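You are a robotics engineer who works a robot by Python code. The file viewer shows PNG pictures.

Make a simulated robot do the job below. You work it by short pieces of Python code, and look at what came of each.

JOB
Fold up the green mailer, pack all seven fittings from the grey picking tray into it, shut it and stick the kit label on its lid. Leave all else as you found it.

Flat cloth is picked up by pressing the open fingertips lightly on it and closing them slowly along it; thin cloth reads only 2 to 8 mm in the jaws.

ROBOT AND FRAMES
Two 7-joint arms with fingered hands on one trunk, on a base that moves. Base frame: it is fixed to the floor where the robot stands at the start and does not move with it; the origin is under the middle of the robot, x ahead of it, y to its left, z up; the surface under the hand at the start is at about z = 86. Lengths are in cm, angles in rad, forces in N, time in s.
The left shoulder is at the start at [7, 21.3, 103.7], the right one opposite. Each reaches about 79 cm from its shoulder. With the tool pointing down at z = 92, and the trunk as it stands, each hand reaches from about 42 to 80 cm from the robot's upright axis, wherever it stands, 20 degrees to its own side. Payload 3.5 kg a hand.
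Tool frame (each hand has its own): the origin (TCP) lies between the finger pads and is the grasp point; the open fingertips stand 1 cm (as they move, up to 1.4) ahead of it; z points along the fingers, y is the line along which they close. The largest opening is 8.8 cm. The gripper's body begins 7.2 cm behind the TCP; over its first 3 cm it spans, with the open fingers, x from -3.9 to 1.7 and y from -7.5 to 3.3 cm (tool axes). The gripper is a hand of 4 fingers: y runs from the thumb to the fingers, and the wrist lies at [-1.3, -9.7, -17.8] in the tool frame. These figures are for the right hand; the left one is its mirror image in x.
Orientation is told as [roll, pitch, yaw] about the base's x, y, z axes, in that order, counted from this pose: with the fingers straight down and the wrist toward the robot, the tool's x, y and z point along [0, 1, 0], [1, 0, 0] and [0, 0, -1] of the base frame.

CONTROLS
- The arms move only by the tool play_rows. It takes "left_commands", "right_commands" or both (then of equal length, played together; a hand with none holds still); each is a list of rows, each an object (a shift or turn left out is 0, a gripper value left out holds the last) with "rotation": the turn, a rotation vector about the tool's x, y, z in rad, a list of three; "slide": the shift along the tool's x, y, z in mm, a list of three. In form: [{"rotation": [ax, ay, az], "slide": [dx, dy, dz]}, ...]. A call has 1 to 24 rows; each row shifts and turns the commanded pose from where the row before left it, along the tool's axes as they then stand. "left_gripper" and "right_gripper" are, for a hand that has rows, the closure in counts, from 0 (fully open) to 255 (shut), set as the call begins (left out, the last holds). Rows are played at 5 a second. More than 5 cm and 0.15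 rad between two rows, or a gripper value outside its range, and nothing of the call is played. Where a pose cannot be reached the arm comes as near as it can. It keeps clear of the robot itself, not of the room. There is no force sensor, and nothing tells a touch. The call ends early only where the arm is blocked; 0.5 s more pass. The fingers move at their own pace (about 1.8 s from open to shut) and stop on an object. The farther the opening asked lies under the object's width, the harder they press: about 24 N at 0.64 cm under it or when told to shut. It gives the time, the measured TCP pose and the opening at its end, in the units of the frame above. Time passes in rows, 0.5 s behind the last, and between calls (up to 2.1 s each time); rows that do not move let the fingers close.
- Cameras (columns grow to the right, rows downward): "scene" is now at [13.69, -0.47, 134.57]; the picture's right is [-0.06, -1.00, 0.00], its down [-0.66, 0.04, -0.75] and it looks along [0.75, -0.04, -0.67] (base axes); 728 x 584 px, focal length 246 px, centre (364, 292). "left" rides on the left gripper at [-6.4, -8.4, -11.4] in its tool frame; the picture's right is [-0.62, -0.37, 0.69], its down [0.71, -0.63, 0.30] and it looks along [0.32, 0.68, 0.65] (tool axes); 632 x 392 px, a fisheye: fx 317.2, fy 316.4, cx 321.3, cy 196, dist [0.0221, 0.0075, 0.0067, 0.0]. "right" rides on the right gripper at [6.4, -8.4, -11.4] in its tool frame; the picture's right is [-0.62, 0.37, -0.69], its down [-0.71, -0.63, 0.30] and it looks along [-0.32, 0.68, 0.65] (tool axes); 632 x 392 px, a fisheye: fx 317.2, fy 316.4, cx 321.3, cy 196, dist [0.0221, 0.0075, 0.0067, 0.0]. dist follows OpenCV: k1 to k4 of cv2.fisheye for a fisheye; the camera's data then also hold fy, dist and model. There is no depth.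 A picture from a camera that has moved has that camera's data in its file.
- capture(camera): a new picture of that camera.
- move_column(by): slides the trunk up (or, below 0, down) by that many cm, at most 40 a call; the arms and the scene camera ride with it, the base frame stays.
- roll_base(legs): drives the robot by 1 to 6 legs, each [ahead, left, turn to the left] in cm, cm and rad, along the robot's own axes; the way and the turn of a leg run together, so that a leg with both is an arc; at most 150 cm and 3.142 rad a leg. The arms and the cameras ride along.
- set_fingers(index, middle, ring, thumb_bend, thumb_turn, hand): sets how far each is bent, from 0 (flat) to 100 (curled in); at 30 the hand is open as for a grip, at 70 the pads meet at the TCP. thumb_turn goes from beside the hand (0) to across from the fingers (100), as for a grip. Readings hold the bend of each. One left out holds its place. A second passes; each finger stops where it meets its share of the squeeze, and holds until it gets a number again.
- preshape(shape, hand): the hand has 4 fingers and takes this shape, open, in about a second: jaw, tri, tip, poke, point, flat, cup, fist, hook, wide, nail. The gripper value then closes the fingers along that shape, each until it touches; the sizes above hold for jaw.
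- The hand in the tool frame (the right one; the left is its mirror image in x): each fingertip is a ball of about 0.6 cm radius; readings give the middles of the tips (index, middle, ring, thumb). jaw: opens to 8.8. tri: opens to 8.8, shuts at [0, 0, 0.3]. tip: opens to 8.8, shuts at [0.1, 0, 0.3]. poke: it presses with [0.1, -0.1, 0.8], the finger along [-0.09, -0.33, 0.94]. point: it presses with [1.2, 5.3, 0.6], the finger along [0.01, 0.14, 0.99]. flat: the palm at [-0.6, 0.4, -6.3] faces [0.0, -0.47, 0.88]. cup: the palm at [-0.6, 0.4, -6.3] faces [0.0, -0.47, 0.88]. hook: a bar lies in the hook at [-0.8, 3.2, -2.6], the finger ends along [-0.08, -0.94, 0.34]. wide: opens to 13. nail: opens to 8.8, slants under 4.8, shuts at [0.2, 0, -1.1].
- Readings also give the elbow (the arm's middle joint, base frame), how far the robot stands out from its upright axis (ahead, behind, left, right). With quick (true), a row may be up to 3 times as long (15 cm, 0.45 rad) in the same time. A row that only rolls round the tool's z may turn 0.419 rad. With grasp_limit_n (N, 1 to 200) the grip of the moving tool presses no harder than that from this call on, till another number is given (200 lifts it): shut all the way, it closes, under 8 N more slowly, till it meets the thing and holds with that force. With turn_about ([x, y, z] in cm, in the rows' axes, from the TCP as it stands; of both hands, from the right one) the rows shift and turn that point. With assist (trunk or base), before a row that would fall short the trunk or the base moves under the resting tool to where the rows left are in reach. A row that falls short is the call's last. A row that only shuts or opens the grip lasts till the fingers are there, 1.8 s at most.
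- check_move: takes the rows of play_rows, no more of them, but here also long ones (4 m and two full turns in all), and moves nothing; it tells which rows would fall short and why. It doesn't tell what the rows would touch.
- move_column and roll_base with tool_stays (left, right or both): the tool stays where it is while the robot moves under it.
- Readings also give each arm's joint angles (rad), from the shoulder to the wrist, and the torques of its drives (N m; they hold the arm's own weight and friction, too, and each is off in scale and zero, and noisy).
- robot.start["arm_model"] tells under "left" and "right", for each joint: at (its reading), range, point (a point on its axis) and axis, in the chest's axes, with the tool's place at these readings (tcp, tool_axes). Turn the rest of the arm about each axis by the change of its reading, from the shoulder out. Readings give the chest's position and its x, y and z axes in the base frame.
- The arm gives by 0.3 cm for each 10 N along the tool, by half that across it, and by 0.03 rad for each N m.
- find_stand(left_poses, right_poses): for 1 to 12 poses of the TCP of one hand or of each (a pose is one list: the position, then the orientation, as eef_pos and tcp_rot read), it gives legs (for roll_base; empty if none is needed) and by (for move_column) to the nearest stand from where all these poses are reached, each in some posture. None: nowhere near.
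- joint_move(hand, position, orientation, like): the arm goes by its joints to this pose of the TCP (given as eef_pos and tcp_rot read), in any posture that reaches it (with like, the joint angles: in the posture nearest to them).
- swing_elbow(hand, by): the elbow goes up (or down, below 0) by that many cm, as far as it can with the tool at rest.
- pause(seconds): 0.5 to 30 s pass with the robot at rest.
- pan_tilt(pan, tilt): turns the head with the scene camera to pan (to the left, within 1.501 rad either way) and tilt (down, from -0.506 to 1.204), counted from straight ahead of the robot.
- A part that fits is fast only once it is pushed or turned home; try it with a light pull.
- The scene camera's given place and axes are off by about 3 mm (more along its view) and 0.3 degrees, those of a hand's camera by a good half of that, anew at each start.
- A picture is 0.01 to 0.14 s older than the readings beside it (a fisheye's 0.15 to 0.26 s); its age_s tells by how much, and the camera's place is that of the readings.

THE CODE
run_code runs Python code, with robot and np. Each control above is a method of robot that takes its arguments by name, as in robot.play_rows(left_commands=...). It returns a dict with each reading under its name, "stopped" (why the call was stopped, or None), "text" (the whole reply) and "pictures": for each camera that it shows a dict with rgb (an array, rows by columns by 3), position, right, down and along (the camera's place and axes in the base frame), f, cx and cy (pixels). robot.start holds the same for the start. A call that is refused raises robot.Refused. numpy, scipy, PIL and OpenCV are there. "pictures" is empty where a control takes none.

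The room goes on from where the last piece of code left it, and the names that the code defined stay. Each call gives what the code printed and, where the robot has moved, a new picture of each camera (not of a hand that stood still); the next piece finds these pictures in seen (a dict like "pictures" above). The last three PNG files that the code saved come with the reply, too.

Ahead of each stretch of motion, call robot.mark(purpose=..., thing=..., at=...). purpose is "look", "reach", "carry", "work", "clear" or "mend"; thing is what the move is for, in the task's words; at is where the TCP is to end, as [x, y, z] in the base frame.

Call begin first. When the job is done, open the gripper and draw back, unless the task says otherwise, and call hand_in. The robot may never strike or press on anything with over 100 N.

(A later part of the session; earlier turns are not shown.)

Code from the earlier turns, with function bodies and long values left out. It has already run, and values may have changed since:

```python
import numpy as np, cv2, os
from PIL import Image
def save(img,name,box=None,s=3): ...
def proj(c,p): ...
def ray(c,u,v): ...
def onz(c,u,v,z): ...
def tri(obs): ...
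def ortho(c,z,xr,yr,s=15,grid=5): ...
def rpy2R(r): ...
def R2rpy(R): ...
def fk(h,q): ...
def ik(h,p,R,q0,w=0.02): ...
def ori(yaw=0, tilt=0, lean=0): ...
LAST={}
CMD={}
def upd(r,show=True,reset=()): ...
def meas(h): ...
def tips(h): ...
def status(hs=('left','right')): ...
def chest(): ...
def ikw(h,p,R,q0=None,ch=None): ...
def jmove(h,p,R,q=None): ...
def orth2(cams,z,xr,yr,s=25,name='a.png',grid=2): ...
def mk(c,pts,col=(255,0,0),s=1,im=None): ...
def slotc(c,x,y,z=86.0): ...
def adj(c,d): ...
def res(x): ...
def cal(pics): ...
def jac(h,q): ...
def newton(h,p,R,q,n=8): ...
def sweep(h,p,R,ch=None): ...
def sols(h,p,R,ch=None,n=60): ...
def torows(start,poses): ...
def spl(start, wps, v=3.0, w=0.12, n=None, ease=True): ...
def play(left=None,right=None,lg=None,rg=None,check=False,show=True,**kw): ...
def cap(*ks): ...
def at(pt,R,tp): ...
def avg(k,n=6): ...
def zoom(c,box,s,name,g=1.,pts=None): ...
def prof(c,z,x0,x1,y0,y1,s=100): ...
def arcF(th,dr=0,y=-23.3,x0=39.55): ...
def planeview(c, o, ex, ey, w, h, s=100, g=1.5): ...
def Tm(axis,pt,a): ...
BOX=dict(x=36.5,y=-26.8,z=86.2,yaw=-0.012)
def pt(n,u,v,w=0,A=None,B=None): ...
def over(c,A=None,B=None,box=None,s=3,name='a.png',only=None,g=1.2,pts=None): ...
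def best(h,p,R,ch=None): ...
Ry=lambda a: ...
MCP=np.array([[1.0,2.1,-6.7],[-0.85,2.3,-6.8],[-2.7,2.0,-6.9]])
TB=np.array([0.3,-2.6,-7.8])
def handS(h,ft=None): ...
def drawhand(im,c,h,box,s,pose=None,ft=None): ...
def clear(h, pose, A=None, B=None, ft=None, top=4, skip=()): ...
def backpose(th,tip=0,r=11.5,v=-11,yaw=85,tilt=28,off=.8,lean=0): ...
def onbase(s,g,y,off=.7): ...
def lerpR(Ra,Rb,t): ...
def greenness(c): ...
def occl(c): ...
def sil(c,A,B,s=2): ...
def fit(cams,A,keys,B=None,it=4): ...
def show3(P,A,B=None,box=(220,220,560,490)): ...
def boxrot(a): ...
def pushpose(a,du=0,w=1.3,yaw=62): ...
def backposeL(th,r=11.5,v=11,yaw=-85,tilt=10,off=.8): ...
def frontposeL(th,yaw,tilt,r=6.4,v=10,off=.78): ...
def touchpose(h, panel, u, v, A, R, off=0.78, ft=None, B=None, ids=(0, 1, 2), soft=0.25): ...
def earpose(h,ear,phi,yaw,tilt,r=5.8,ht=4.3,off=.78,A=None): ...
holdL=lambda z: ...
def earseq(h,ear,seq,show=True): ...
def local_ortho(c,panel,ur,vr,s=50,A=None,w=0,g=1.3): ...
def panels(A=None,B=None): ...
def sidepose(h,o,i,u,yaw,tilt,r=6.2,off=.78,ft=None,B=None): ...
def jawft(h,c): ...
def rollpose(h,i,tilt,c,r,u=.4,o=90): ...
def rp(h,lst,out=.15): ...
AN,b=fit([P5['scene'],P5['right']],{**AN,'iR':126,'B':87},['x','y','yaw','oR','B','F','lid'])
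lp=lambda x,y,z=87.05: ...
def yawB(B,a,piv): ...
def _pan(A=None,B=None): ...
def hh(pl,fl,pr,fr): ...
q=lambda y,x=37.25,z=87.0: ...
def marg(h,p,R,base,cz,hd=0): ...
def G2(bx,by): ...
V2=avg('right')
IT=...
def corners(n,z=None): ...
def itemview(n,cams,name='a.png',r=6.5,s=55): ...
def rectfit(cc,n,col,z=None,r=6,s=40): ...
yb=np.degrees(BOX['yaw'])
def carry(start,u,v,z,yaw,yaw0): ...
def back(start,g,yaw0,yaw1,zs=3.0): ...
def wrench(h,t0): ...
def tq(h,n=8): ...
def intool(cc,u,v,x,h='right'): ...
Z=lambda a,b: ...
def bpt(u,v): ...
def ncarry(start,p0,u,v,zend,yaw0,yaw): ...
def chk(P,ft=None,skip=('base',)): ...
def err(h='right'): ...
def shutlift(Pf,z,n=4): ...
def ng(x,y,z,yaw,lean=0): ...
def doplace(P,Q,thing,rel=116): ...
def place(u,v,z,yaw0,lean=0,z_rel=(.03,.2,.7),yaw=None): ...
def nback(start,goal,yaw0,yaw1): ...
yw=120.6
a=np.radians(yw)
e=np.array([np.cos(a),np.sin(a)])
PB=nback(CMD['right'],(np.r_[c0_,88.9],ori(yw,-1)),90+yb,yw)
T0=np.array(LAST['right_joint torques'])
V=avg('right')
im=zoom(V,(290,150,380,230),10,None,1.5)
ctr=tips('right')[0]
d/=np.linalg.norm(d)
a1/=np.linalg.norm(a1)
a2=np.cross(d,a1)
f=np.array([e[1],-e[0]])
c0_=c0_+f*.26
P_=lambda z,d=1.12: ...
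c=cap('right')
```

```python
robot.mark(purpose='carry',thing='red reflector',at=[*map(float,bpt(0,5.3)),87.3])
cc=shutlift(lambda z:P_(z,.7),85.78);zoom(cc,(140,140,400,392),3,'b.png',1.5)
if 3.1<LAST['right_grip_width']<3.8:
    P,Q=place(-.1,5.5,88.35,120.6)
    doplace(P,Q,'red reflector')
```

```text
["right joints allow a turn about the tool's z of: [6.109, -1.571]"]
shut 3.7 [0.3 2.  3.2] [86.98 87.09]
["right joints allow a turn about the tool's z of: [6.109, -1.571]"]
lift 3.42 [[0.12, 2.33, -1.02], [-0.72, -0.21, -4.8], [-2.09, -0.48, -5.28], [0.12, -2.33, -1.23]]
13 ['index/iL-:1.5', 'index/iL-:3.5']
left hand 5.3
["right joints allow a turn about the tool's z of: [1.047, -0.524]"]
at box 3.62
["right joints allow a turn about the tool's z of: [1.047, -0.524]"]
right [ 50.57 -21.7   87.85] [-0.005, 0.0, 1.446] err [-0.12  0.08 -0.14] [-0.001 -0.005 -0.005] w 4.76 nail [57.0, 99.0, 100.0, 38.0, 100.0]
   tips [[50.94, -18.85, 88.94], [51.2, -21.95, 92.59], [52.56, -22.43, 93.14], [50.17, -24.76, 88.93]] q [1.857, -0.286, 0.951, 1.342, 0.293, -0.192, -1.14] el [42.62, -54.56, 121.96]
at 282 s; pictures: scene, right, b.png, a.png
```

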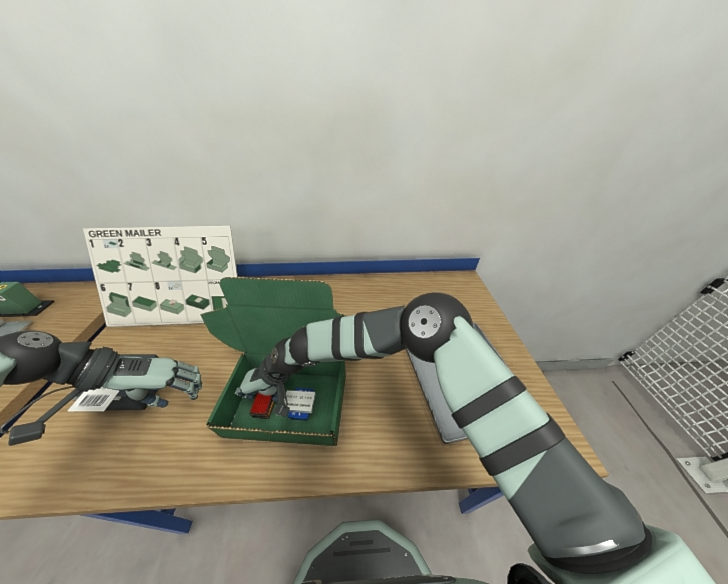

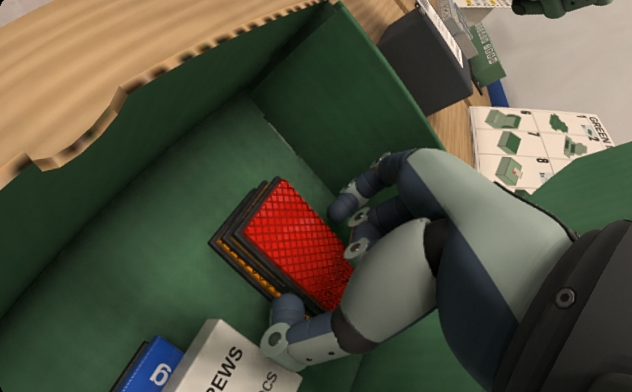

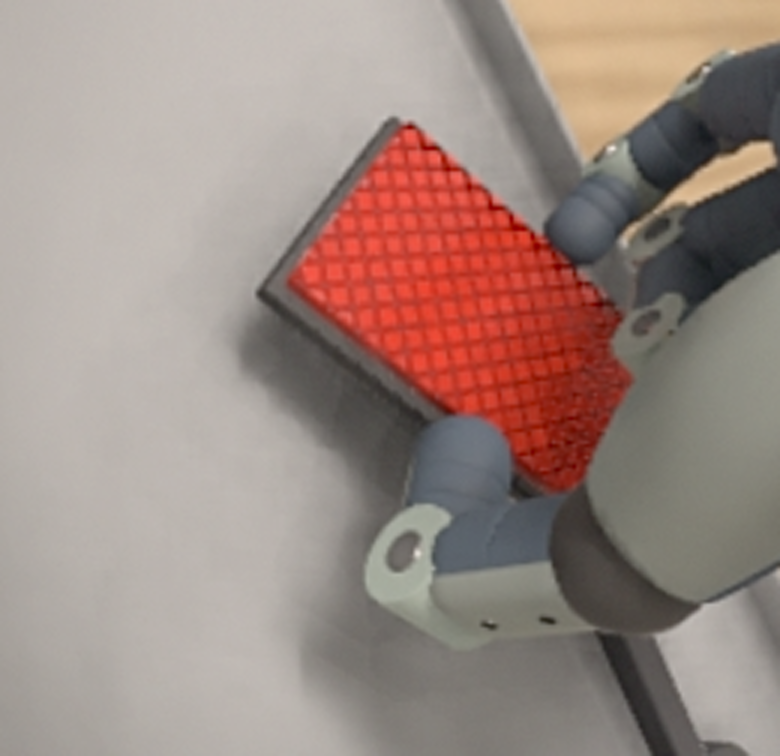

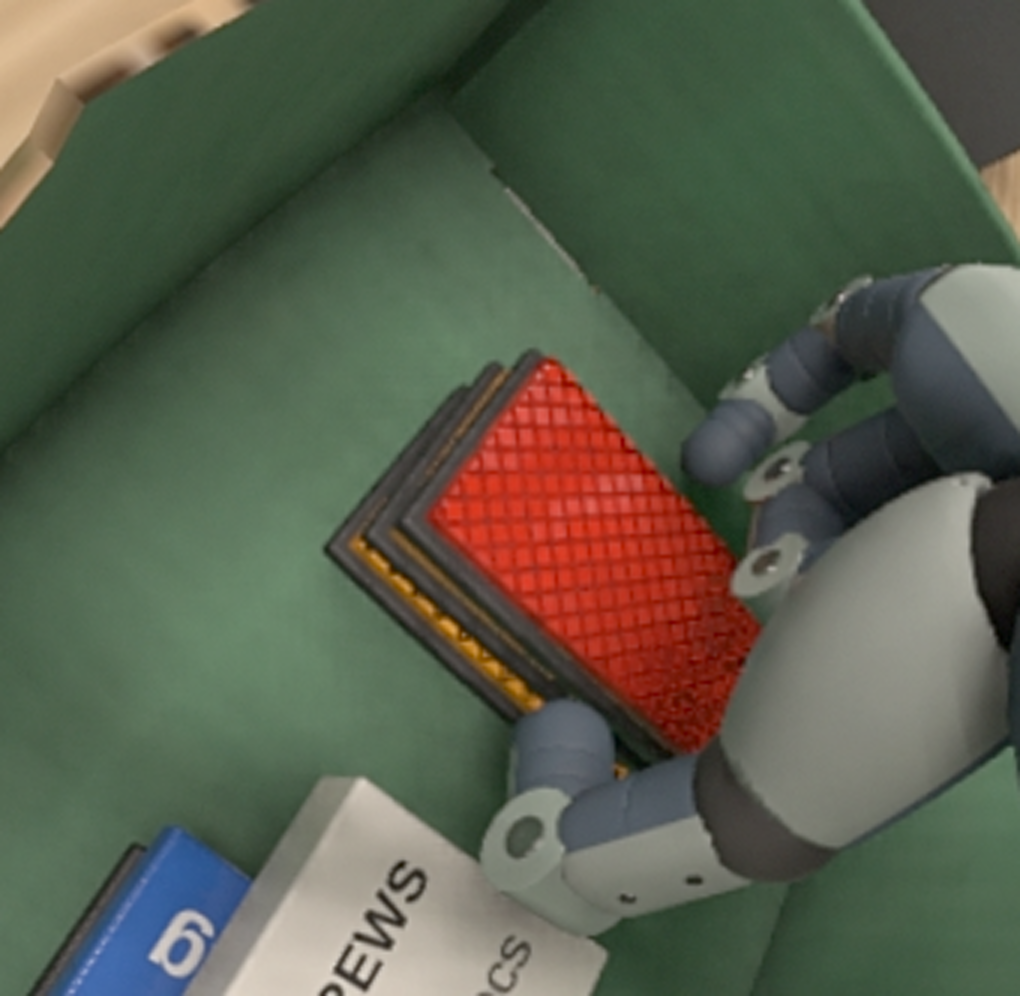

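```python
IT['key']=dict(c=(64.3,-63.6),a=2.7,L=8.1,W=.75,h=.6);yw=92.7
PB=nback(CMD['right'],ng(64.3,-63.5,88.7,yw),90+yb,yw);chk(PB[1:])
robot.mark(purpose='reach',thing='key',at=[64.3,-63.5,85.8])
play(right=PB,rg=196);print(LAST['right_fingertips']);T0=np.array(LAST['right_joint torques'])
V=avg('right');itemview('key',[V,V2],r=5.5,s=60);zoom(V,(160,120,420,380),3.5,'c.png',1.6)
```

```text
14 ['thumb_tip/table:2.0', 'thumb_tip/oR-:3.3']
["right joints allow a turn about the tool's z of: [3.316, -2.618]"]
right [ 64.13 -63.29  87.56] [0.0, -0.001, 1.617] err [-0.24  0.11 -0.08] [ 0.001  0.    -0.001] w 2.02 nail [71.0, 93.0, 95.0, 50.0, 100.0]
   tips [[63.83, -61.76, 88.62], [64.85, -63.55, 91.47], [66.29, -63.79, 92.17], [64.03, -65.03, 88.65]] q [1.881, 0.518, 0.583, 1.213, 0.143, -0.913, -1.95] el [41.41, -78.4, 121.69]
[[0.23, 1.54, -1.06], [-0.71, -0.29, -3.91], [-2.13, -0.59, -4.61], [0.18, -1.73, -1.09]]
at 286 s; pictures: scene, right, a.png, c.png
```

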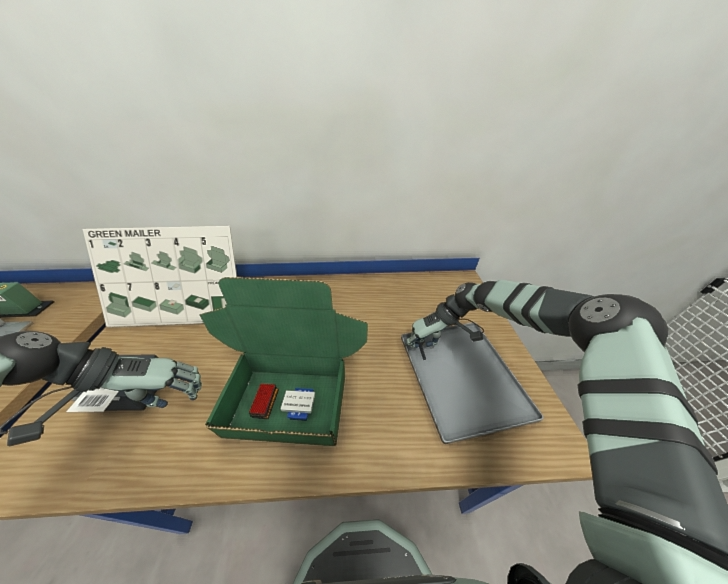

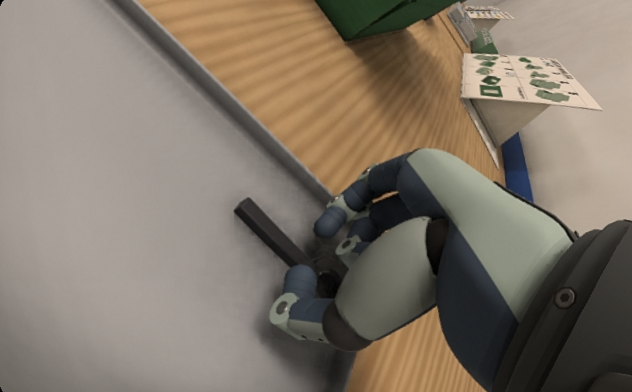

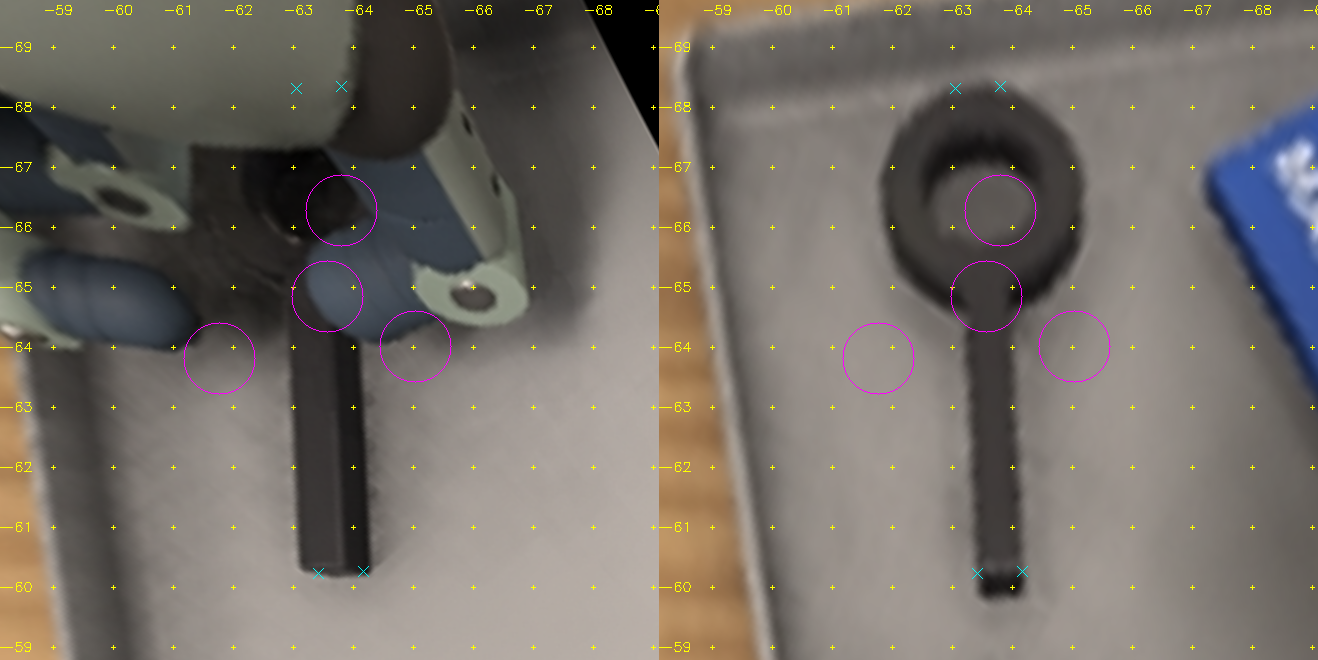

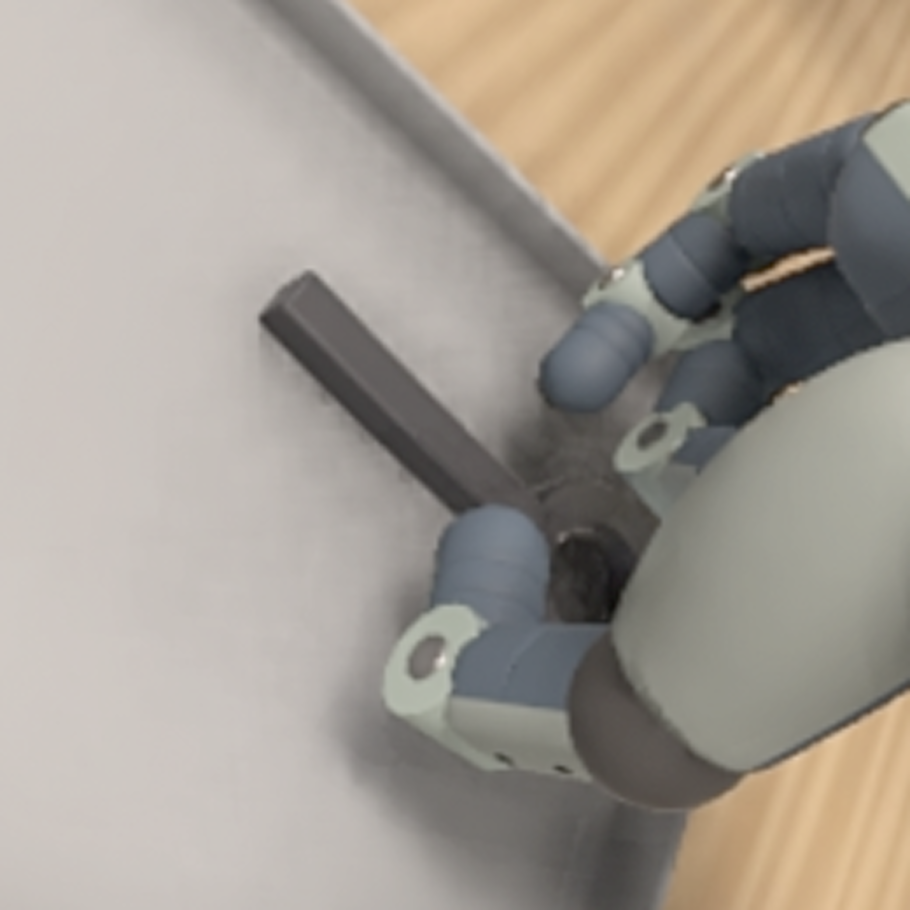

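```python
c0_=CMD['right'][0][:2]+[.4,0]
P_=lambda z:(np.r_[c0_,z],ori(yw))
play(right=[P_(86.8),P_(86.1),P_(85.78)],show=False);print(wrench('right',T0).round(1),err().round(2),tips('right')[[0,3]].round(2))
robot.mark(purpose='carry',thing='key',at=[*map(float,bpt(0,-3.5)),88.3])
play(right=[P_(85.78)]*4,rg=255,grasp_limit_n=7,show=False);print('shut',LAST['right_grip_width'],LAST['right_fingertips'])
play(right=[P_(85.78+d) for d in (.7,1.5,2.3)]);cc=cap('right');cc=cap('right')['right'];print(LAST['right_fingertips'],LAST['right_grip_width']);zoom(cc,(160,120,420,380),3.5,'c.png',1.6)
zoom(avg('scene'),(380,300,480,380),10,'b.png',1.3)
```

```text
["right joints allow a turn about the tool's z of: [3.316, -0.873]"]
[1.1 0.2 4.1] [-0.19  0.04  0.12] [[ 64.28 -61.83  86.96]
 [ 64.4  -65.08  87.08]]
["right joints allow a turn about the tool's z of: [3.316, -0.873]"]
shut 0.6 [[0.31, 0.71, -1.05], [-0.72, -0.31, -4.03], [-2.11, -0.59, -4.63], [0.14, -0.99, -1.19]]
["right joints allow a turn about the tool's z of: [3.316, -1.047]"]
right [ 64.55 -63.26  87.94] [-0.002, 0.0, 1.613] err [-0.22  0.14 -0.14] [ 0.    -0.002 -0.005] w 0.45 nail [75.0, 100.0, 100.0, 50.0, 100.0]
   tips [[64.13, -62.67, 89.0], [65.22, -63.56, 92.78], [66.67, -63.75, 93.23], [64.45, -64.26, 89.13]] q [1.885, 0.51, 0.578, 1.194, 0.134, -0.929, -1.936] el [41.64, -78.08, 121.48]
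[[0.39, 0.61, -1.06], [-0.67, -0.33, -4.84], [-2.11, -0.58, -5.29], [0.14, -0.99, -1.19]] 0.45
at 289 s; pictures: scene, right, c.png, b.png
```

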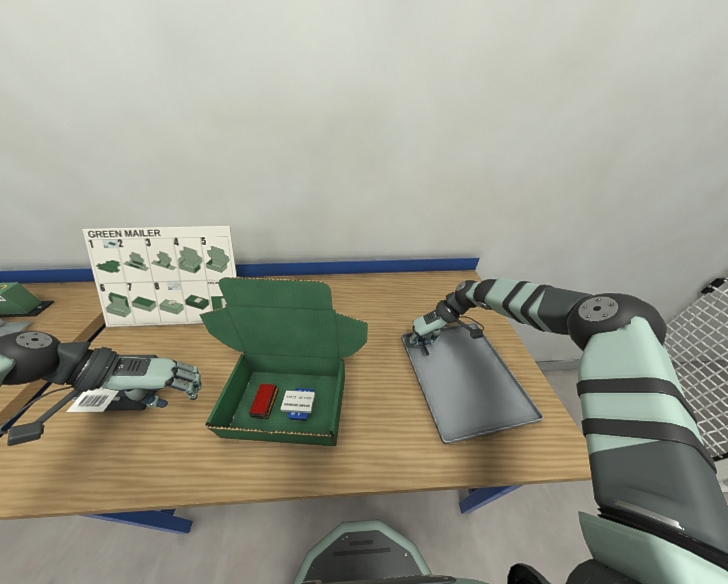

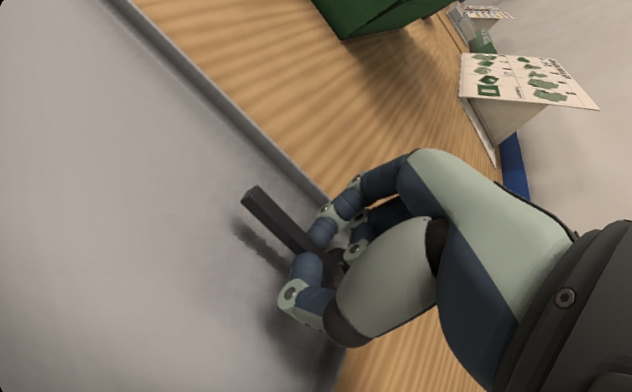

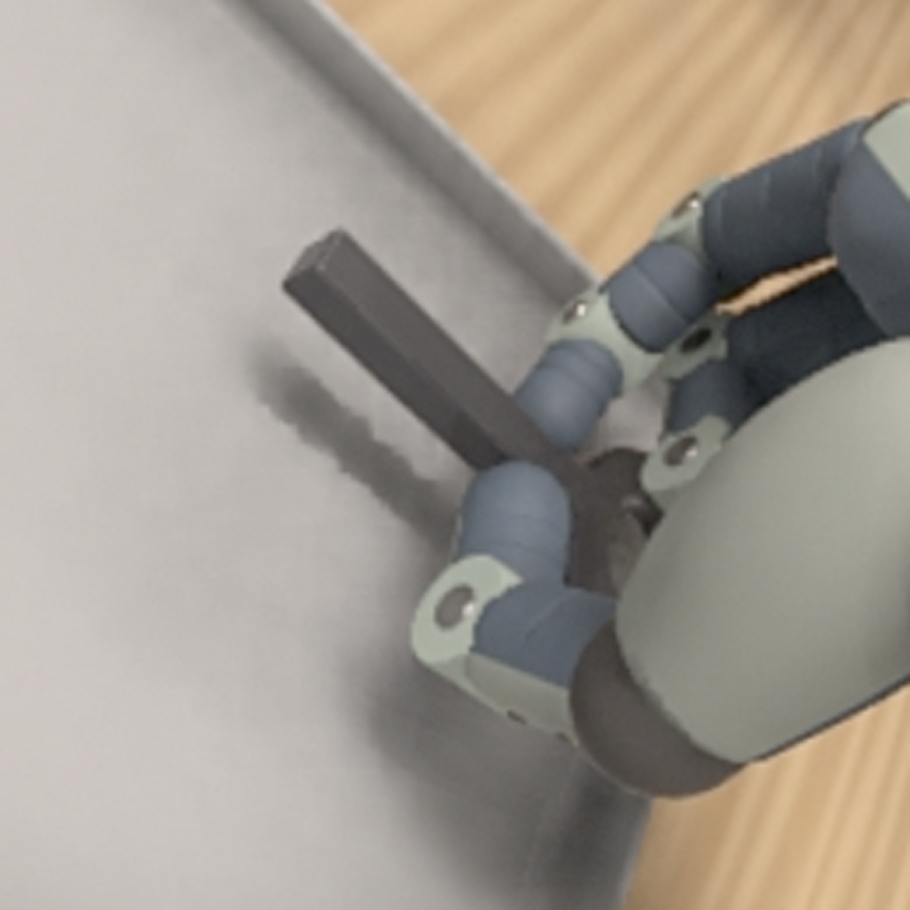

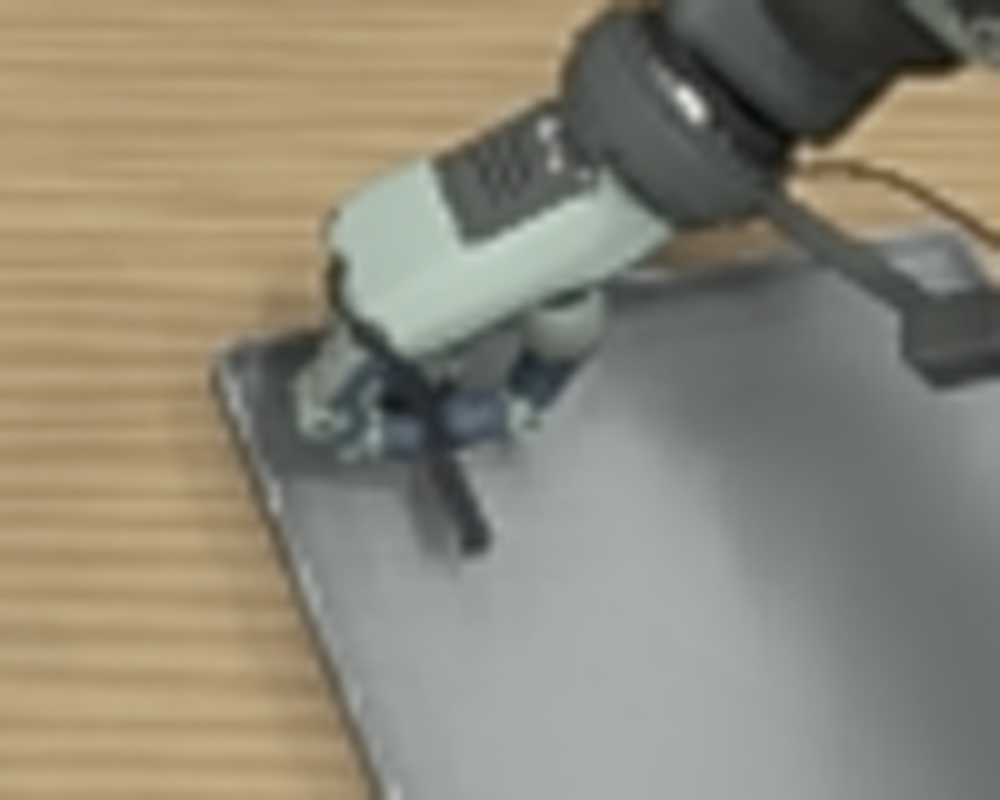

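```python
IT['B'].update(h=2.25,c=tuple(bpt(0,-3.3)));cl=avg('left');cs=avg('scene');itemview('B',[cl,cs],r=6,s=45)
```

```text
at 289 s; pictures: a.png
```

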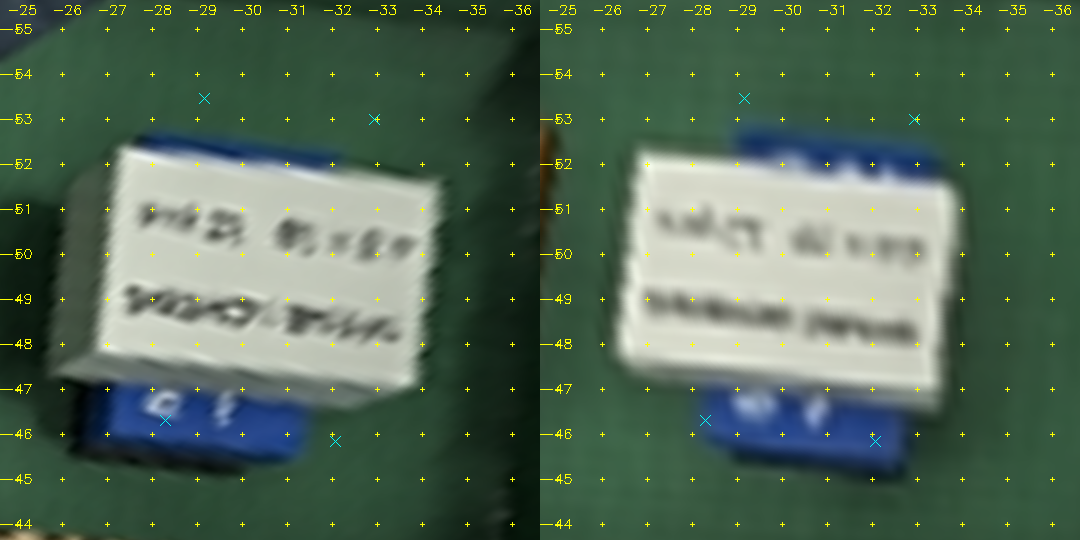

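```python
P,Q=place(-.6,-2.9,89.42,92.7)
robot.mark(purpose='carry',thing='key',at=[float(t) for t in P[-1][0]])
play(right=P);print(LAST['right_grip_width']);cc=cap('right')['right'];zoom(cc,(160,120,420,380),3.5,'c.png',1.4)
```

```text
12 ['palm/dR+:3.6', 'ring/dR+:3.7']
left hand 12.0
["right joints allow a turn about the tool's z of: [1.222, -1.222]"]
right [ 49.02 -29.95  88.21] [0.003, -0.001, 1.451] err [-0.16  0.11 -0.15] [0.001 0.003 0.   ] w 0.48 nail [75.0, 100.0, 100.0, 50.0, 100.0]
   tips [[48.71, -29.3, 89.27], [49.67, -30.23, 93.23], [51.2, -30.67, 93.63], [48.77, -30.92, 89.4]] q [1.937, -0.033, 0.922, 1.702, 0.251, -0.073, -1.192] el [43.68, -61.83, 124.64]
0.48
at 293 s; pictures: scene, right, c.png
```

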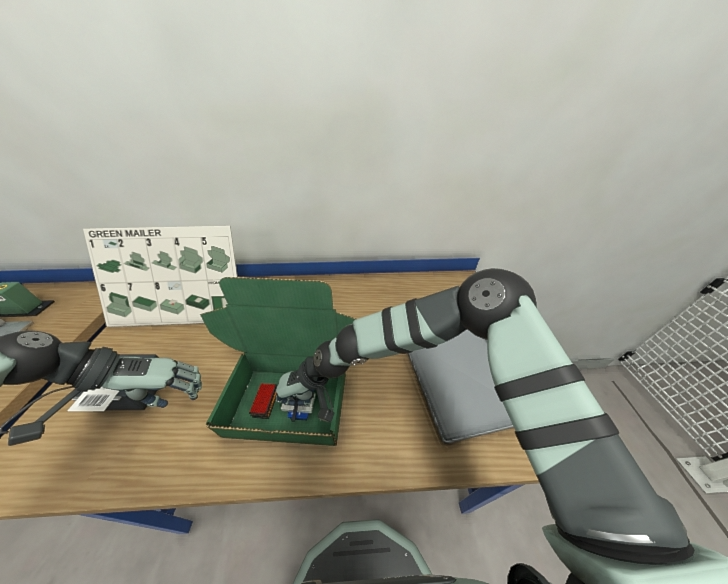

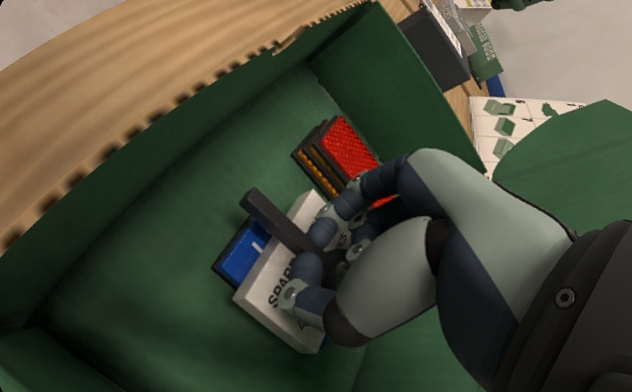

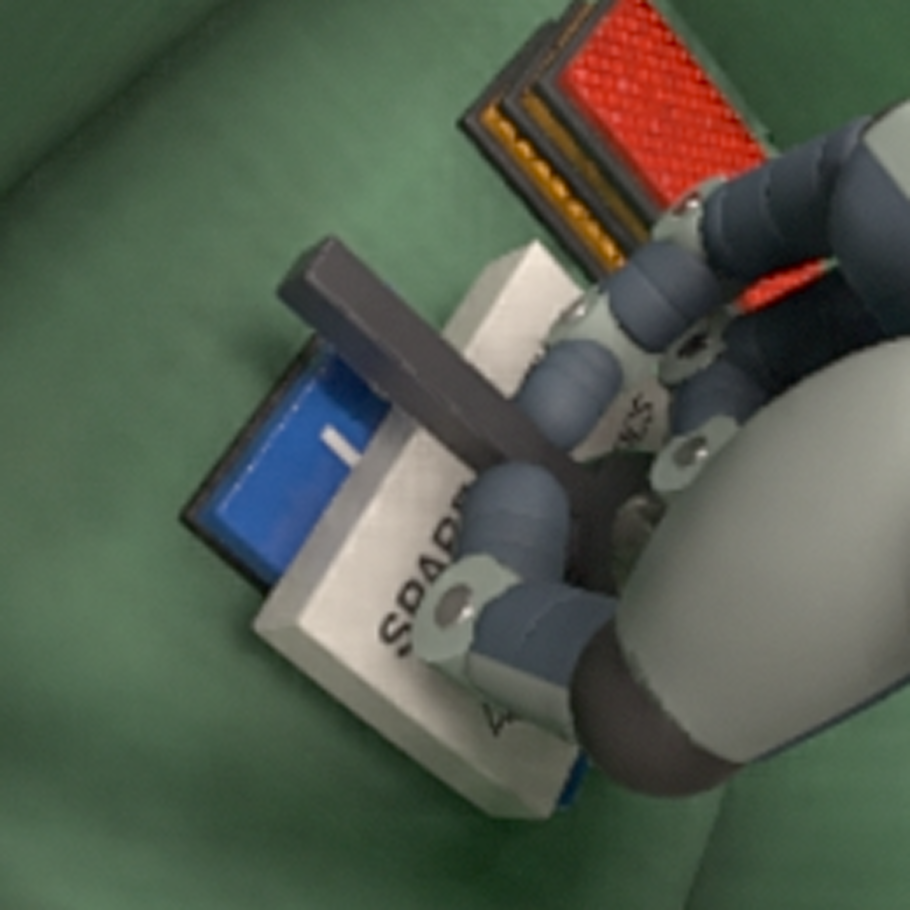

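```python
print(MCP,TB)
FT={'right':np.array([[.92,7.96,-2.13],[-.85,8.9,-1.66],[-2.77,8.21,-2.02],[0,-5.2,.1]])};FT['left']=FT['right']*[-1,1,1]
def dustpose(h,phi,th,psi,tilt,Bk=None,s=11.6,ell=3.2,gap=0,B=None):
    sg,n=(-1,'dR') if h=='right' else (1,'dL');Bk=87+min(5,th*.25) if Bk is None else Bk
    A={**AN,'B':Bk,'lid':th-(Bk-87),n:phi,'dL':phi,'dR':phi};yb_=np.degrees((B or BOX)['yaw']);R=ori(yb_-sg*psi,tilt)
    d=R@(FT[h][0]-MCP[0]*[1 if h=='right' else -1,1,1]);d/=np.linalg.norm(d)
    T=panels(A,B)[n][0];nf=T[:3,2];ed=T[:3,0]
    tipF=pt(n,16.08+s,sg*(18.5-ell),-.16-.6-gap,A,B)
    nn=np.cross(ed,d);nn/=np.linalg.norm(nn);nn*=np.sign(nn@panels(A,B)['base'][0][:3,1]*-sg)
    E=pt(n,16.08+s,sg*18.5,-.16,A,B);dp=d-ed*(d@ed);tipE=E-nn*(.62+gap)+dp/np.linalg.norm(dp)*ell
    tip=tipE if (tipE-tipF)@nf<0 else tipF
    return at(tip,R,FT[h][0]),A
D1=[(0,0,22,15),(12,1,22,15),(26,3,22,15),(40,5,22,15),(54,6,22,15),(67,7,23,15),(79,8,25,15),(89,10,28,15)]
D2=[(92,17,31,14),(93,26,35,13),(94,35,39,12),(95,44,43,11),(95,52,46,10),(96,60,48,10),(96,66,50,10)]
for x in D1+D2:
    ps,A=dustpose('right',*x);print(x,ps[0].round(1),clear('right',ps,A,ft=FT['right'],top=5))
JL=np.array([[-.5,4.9,.2],[.9,5,.3],[2.3,5,0],[0,-5.3,.1]])
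def tuckpose(phi,al,r,tilt,off=.85,v=0,B=None,yaw=0):
    A={**AN,'B':91,'lid':89-al,'tuck':phi,'dL':87,'dR':87};R=ori(np.degrees((B or BOX)['yaw'])+yaw,tilt)
    return at(pt('tuck',32.05+r,v,-off,A,B),R,JL[3]),A
KEY={'d0':dustpose('right',*D1[0])[0],'d1':dustpose('right',*D1[-1])[0],'d2':dustpose('right',*D2[-1])[0],'bk':at(pt('base',9,-9.5,6.3),ori(55+yb),[0,4.8,.2])}
KL={'d0':dustpose('left',*D1[0])[0],'d1':dustpose('left',*D1[-1])[0],'d2':dustpose('left',*D2[-1])[0],'t0':tuckpose(0,30,8,-10)[0],'t1':tuckpose(50,30,8,18)[0],'t2':tuckpose(107,24,4.5,28)[0],'t3':at(pt('base',-2,0,8.5),ori(yb,8),JL[1]),
 'lab':(np.array([49,13,93.]),ori(0,55)),'lab2':(pt('base',-5,0,9.8),ori(yb,42))}
for b,cz_ in (((-3,-34),115.7),((-3,-34),127),((-7,-30),115.7),((-7,-30),127)):
    print(b,cz_,{k:marg('right',*v,b,cz_) for k,v in KEY.items()},{k:marg('left',*v,b,cz_) for k,v in KL.items()})
```

```text
[[ 1.    2.1  -6.7 ]
 [-0.85  2.3  -6.8 ]
 [-2.7   2.   -6.9 ]] [ 0.3 -2.6 -7.8]
(0, 0, 22, 15) [ 53.7 -49.4 101.4] index/dR-:-0.1 middle/dR-:1.7 index_tip/dR-:2.6 palm/dR+:3.6 ring/dR-:3.6
(12, 1, 22, 15) [ 52.1 -49.1 101.5] index/dR-:-0.0 middle/dR-:1.7 index_tip/dR-:2.4 palm/dR+:3.6 ring/dR-:3.6
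(26, 3, 22, 15) [ 50.1 -48.3 101.6] index/dR-:0.0 middle/dR-:1.7 index_tip/dR-:2.0 ring/dR-:3.6 palm/dR+:3.7
(40, 5, 22, 15) [ 48.3 -47.2 101.5] index/dR-:0.1 index_tip/dR-:1.5 middle/dR-:1.7 middle_tip/dR-:3.5 ring/dR-:3.6
(54, 6, 22, 15) [ 47.1 -45.8 101.4] index/dR-:0.1 index_tip/dR-:0.8 middle/dR-:1.7 middle_tip/dR-:2.7 index_tip/lid+:3.6
(67, 7, 23, 15) [ 46.3 -44.4 101.3] index/dR-:-0.1 index_tip/dR-:0.0 middle/dR-:1.7 middle_tip/dR-:1.8 index_tip/lid+:3.1
(79, 8, 25, 15) [ 45.9 -43.9 101.2] index_tip/dR-:0.0 index/dR-:0.2 middle_tip/dR-:1.5 middle/dR-:1.7 middle_tip/lid+:2.6
(89, 10, 28, 15) [ 45.4 -43.5 101. ] index_tip/dR-:-0.0 index/dR-:0.3 middle_tip/dR-:1.1 middle/dR-:1.5 middle_tip/lid+:2.1
(92, 17, 31, 14) [ 44.  -43.5 100.5] index_tip/dR-:-0.0 index/dR-:0.4 middle_tip/dR-:0.9 middle/dR-:1.4 middle_tip/lid+:2.0
(93, 26, 35, 13) [ 42.6 -43.7  99.4] index_tip/dR-:-0.0 index/dR-:0.4 middle_tip/dR-:0.8 middle/dR-:1.3 middle_tip/lid+:1.9
(94, 35, 39, 12) [ 41.5 -43.9  98.2] index_tip/dR-:0.0 index/dR-:0.4 middle_tip/dR-:0.6 middle/dR-:1.2 middle_tip/lid+:1.9
(95, 44, 43, 11) [ 40.7 -44.2  96.8] index_tip/dR-:-0.0 index/dR-:0.5 middle_tip/dR-:0.5 middle/dR-:1.1 middle_tip/lid+:2.0
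(95, 52, 46, 10) [ 40.1 -44.4  95.4] index_tip/dR-:-0.0 middle_tip/dR-:0.4 index/dR-:0.5 middle/dR-:1.0 middle_tip/lid+:2.2
(96, 60, 48, 10) [ 39.8 -44.4  93.8] index_tip/dR-:0.0 middle_tip/dR-:0.3 index/dR-:0.5 middle/dR-:1.0 middle_tip/iR+:1.8
(96, 66, 50, 10) [ 39.7 -44.6  92.6] index_tip/dR-:0.0 middle_tip/dR-:0.3 index/dR-:0.5 middle_tip/iR+:0.5 middle_tip/oR+:0.6
(-3, -34) 115.7 {'d0': '0.55', 'd1': '0.24', 'd2': '0.19', 'bk': '0.89'} {'d0': '0.94', 'd1': '0.54', 'd2': '0.62', 't0': '0.46', 't1': '0.08', 't2': '0.23', 't3': '0.28', 'lab': '0.53', 'lab2': '0.16'}
(-3, -34) 127 {'d0': '0.60', 'd1': '0.32', 'd2': '0.38', 'bk': '0.80'} {'d0': '1.01', 'd1': '0.59', 'd2': '0.79', 't0': '0.48', 't1': '0.18', 't2': '0.38', 't3': '0.45', 'lab': '0.39', 'lab2': '0.31'}
(-7, -30) 115.7 {'d0': '0.74', 'd1': '0.39', 'd2': '0.35', 'bk': '0.86'} {'d0': '0.99', 'd1': '0.67', 'd2': '0.72', 't0': '0.50', 't1': '0.31', 't2': '0.46', 't3': '0.51', 'lab': '0.58', 'lab2': '0.35'}
(-7, -30) 127 {'d0': '0.79', 'd1': '0.45', 'd2': '0.52', 'bk': '0.79'} {'d0': '1.17', 'd1': '0.72', 'd2': '0.89', 't0': '0.57', 't1': '0.40', 't2': '0.59', 't3': '0.57', 'lab': '0.45', 'lab2': '0.46'}
at 293 s; pictures: none, as the robot has not moved
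```

```python
import inspect
status()
```

```text
left [ 45.34 -10.63 101.05] [-0.002, -0.087, -1.308] err [-0.02 -0.03  0.14] [0. 0. 0.] w 3.91 jaw [52.0, 52.0, 53.0, 51.0, 100.0]
   tips [[45.53, -13.33, 100.93], [46.9, -12.81, 100.84], [48.18, -12.57, 101.3], [44.62, -8.07, 100.61]] q [2.971, 0.674, -0.543, 2.007, -0.333, -0.88, -1.742] el [21.63, -3.14, 137.05]
right [ 49.02 -29.95  88.21] [0.003, -0.001, 1.451] err [-0.16  0.11 -0.15] [0.001 0.003 0.   ] w 0.48 nail [75.0, 100.0, 100.0, 50.0, 100.0]
   tips [[48.71, -29.3, 89.27], [49.67, -30.23, 93.23], [51.2, -30.67, 93.63], [48.77, -30.92, 89.4]] q [1.937, -0.033, 0.922, 1.702, 0.251, -0.073, -1.192] el [43.68, -61.83, 124.64]
at 293 s; pictures: none, as the robot has not moved
```

```python
c=cap()
Image.fromarray(cv2.resize(c['scene']['rgb'],None,fx=2,fy=2,interpolation=cv2.INTER_CUBIC)).save('a.png')
Image.fromarray(np.vstack([zoom(c[k],(0,0,632,392),1.7,None,1.3) for k in ('left','right')])).save('b.png')
print({k:v for k,v in LAST.items() if k!='text'})
```

```text
{'stopped': None, 'clock': 292.5, 'left_eef_pos': [45.34, -10.63, 101.05], 'left_tcp_rot': [-0.002, -0.087, -1.308], 'left_grip_width': 3.91, 'left_shape': 'jaw', 'left_bend': [52.0, 52.0, 53.0, 51.0, 100.0], 'left_fingertips': [[-0.52, 2.64, 0.35], [0.94, 2.48, 0.43], [2.24, 2.62, -0.03], [-0.03, -2.69, 0.21]], 'left_joint angles': [2.971, 0.674, -0.543, 2.007, -0.333, -0.88, -1.742], 'left_joint torques': [8.54, -9.98, 4.15, -4.41, -0.62, -0.12, -0.02], 'left_elbow': [21.63, -3.14, 137.05], 'right_eef_pos': [49.02, -29.95, 88.21], 'right_tcp_rot': [0.003, -0.001, 1.451], 'right_grip_width': 0.48, 'right_shape': 'nail', 'right_bend': [75.0, 100.0, 100.0, 50.0, 100.0], 'right_fingertips': [[0.39, 0.61, -1.06], [-0.66, -0.2, -5.02], [-2.23, -0.45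, -5.43], [0.14, -0.99, -1.19]], 'right_joint angles': [1.937, -0.033, 0.922, 1.702, 0.251, -0.073, -1.192], 'right_joint torques': [10.99, 1.19, 4.32, -0.82, -0.41, 0.04, 0.02], 'right_elbow': [43.68, -61.83, 124.64], 'trunk travel left (down, up)': [-72.0, 12.0], 'robot x, y, heading': [8.17, -43.93, -0.003], 'stands out': [45.5, 26.5, 51.0, 27.5], 'chest position': [8.83, -43.81, 115.9], 'chest axes': [[1.0, 0.0023, -0.0022], [-0.0023, 1.0, -0.0015], [0.0022, 0.0015, 1.0]], 'head pan, tilt': [-0.058, 0.726], 'arm_model': {'left': {'at': [2.96497, 0.36914, 0.55659, 1.738, 0.78854, -0.57369, -0.33214], 'range': [[-1.15192, 2.96706], [-0.40143, 2.56563], [-2.56563, 2.56563], [0.03491, 2.51327], [-1.46608, 1.46608], [-2.00713, 2.00713], [-3.00197, 3.00197]], 'point': [[6.76, 14.54, 0.03], [6.76, 21.28, 0.03], [8.19, 24.48, 8.16], [14.05, 30.51, 27.25], [33.32, 19.2, 27.39], [39.95, 20.48, 24.8], [43.28, 20.48, 20.42]], 'axis': [[0.0, -1.0, 0.0], [-0.9849, 0.0, 0.1734], [-0.1617, -0.3608, -0.9185], [0.4671, 0.7919, -0.3933], [0.3041, 0.2738, 0.9124], [0.2596, -0.9454, 0.1972], [-0.6048, 0.0, 0.7964]], 'slides': [False, False, False, False, False, False, False], 'tcp': [49.7, 19.22, 7.05], 'tool_axes': [[0.0, 1.0, 0.0], [1.0, 0.0, 0.0037], [0.0037, 0.0, -1.0]]}, 'right': {'at': [2.96462, -0.1501, -0.60214, 2.00154, -0.5709, -0.39165, -0.10612], 'range': [[-1.15192, 2.96706], [-0.40143, 2.56563], [-2.56563, 2.56563], [0.03491, 2.51327], [-1.46608, 1.46608], [-2.00713, 2.00713], [-3.00197, 3.00197]], 'point': [[6.76, -14.54, 0.03], [6.76, -21.29, 0.03], [8.28, -19.97, 8.65], [14.22, -18.5, 28.59], [30.72, -31.45, 20.87], [36.94, -31.74, 17.2], [40.27, -31.74, 12.82]], 'axis': [[0.0, -1.0, 0.0], [0.9848, 0.0, -0.1738], [0.1718, 0.1495, 0.9737], [0.5364, 0.8148, -0.2198], [-0.5011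, 0.0979, -0.8598], [-0.0844, -0.9944, -0.064], [0.6048, -0.0001, -0.7964]], 'slides': [False, False, False, False, False, False, False], 'tcp': [46.7, -30.48, -0.54], 'tool_axes': [[0.0001, 1.0, 0.0], [1.0, -0.0001, 0.0038], [0.0038, 0.0, -1.0]]}}, 'cut short': 'leg 1', "left joints allow a turn about the tool's z of": [1.92, -1.396], "right joints allow a turn about the tool's z of": [1.222, -1.222], 'taken': ''}
at 293 s; pictures: a.png, b.png
```

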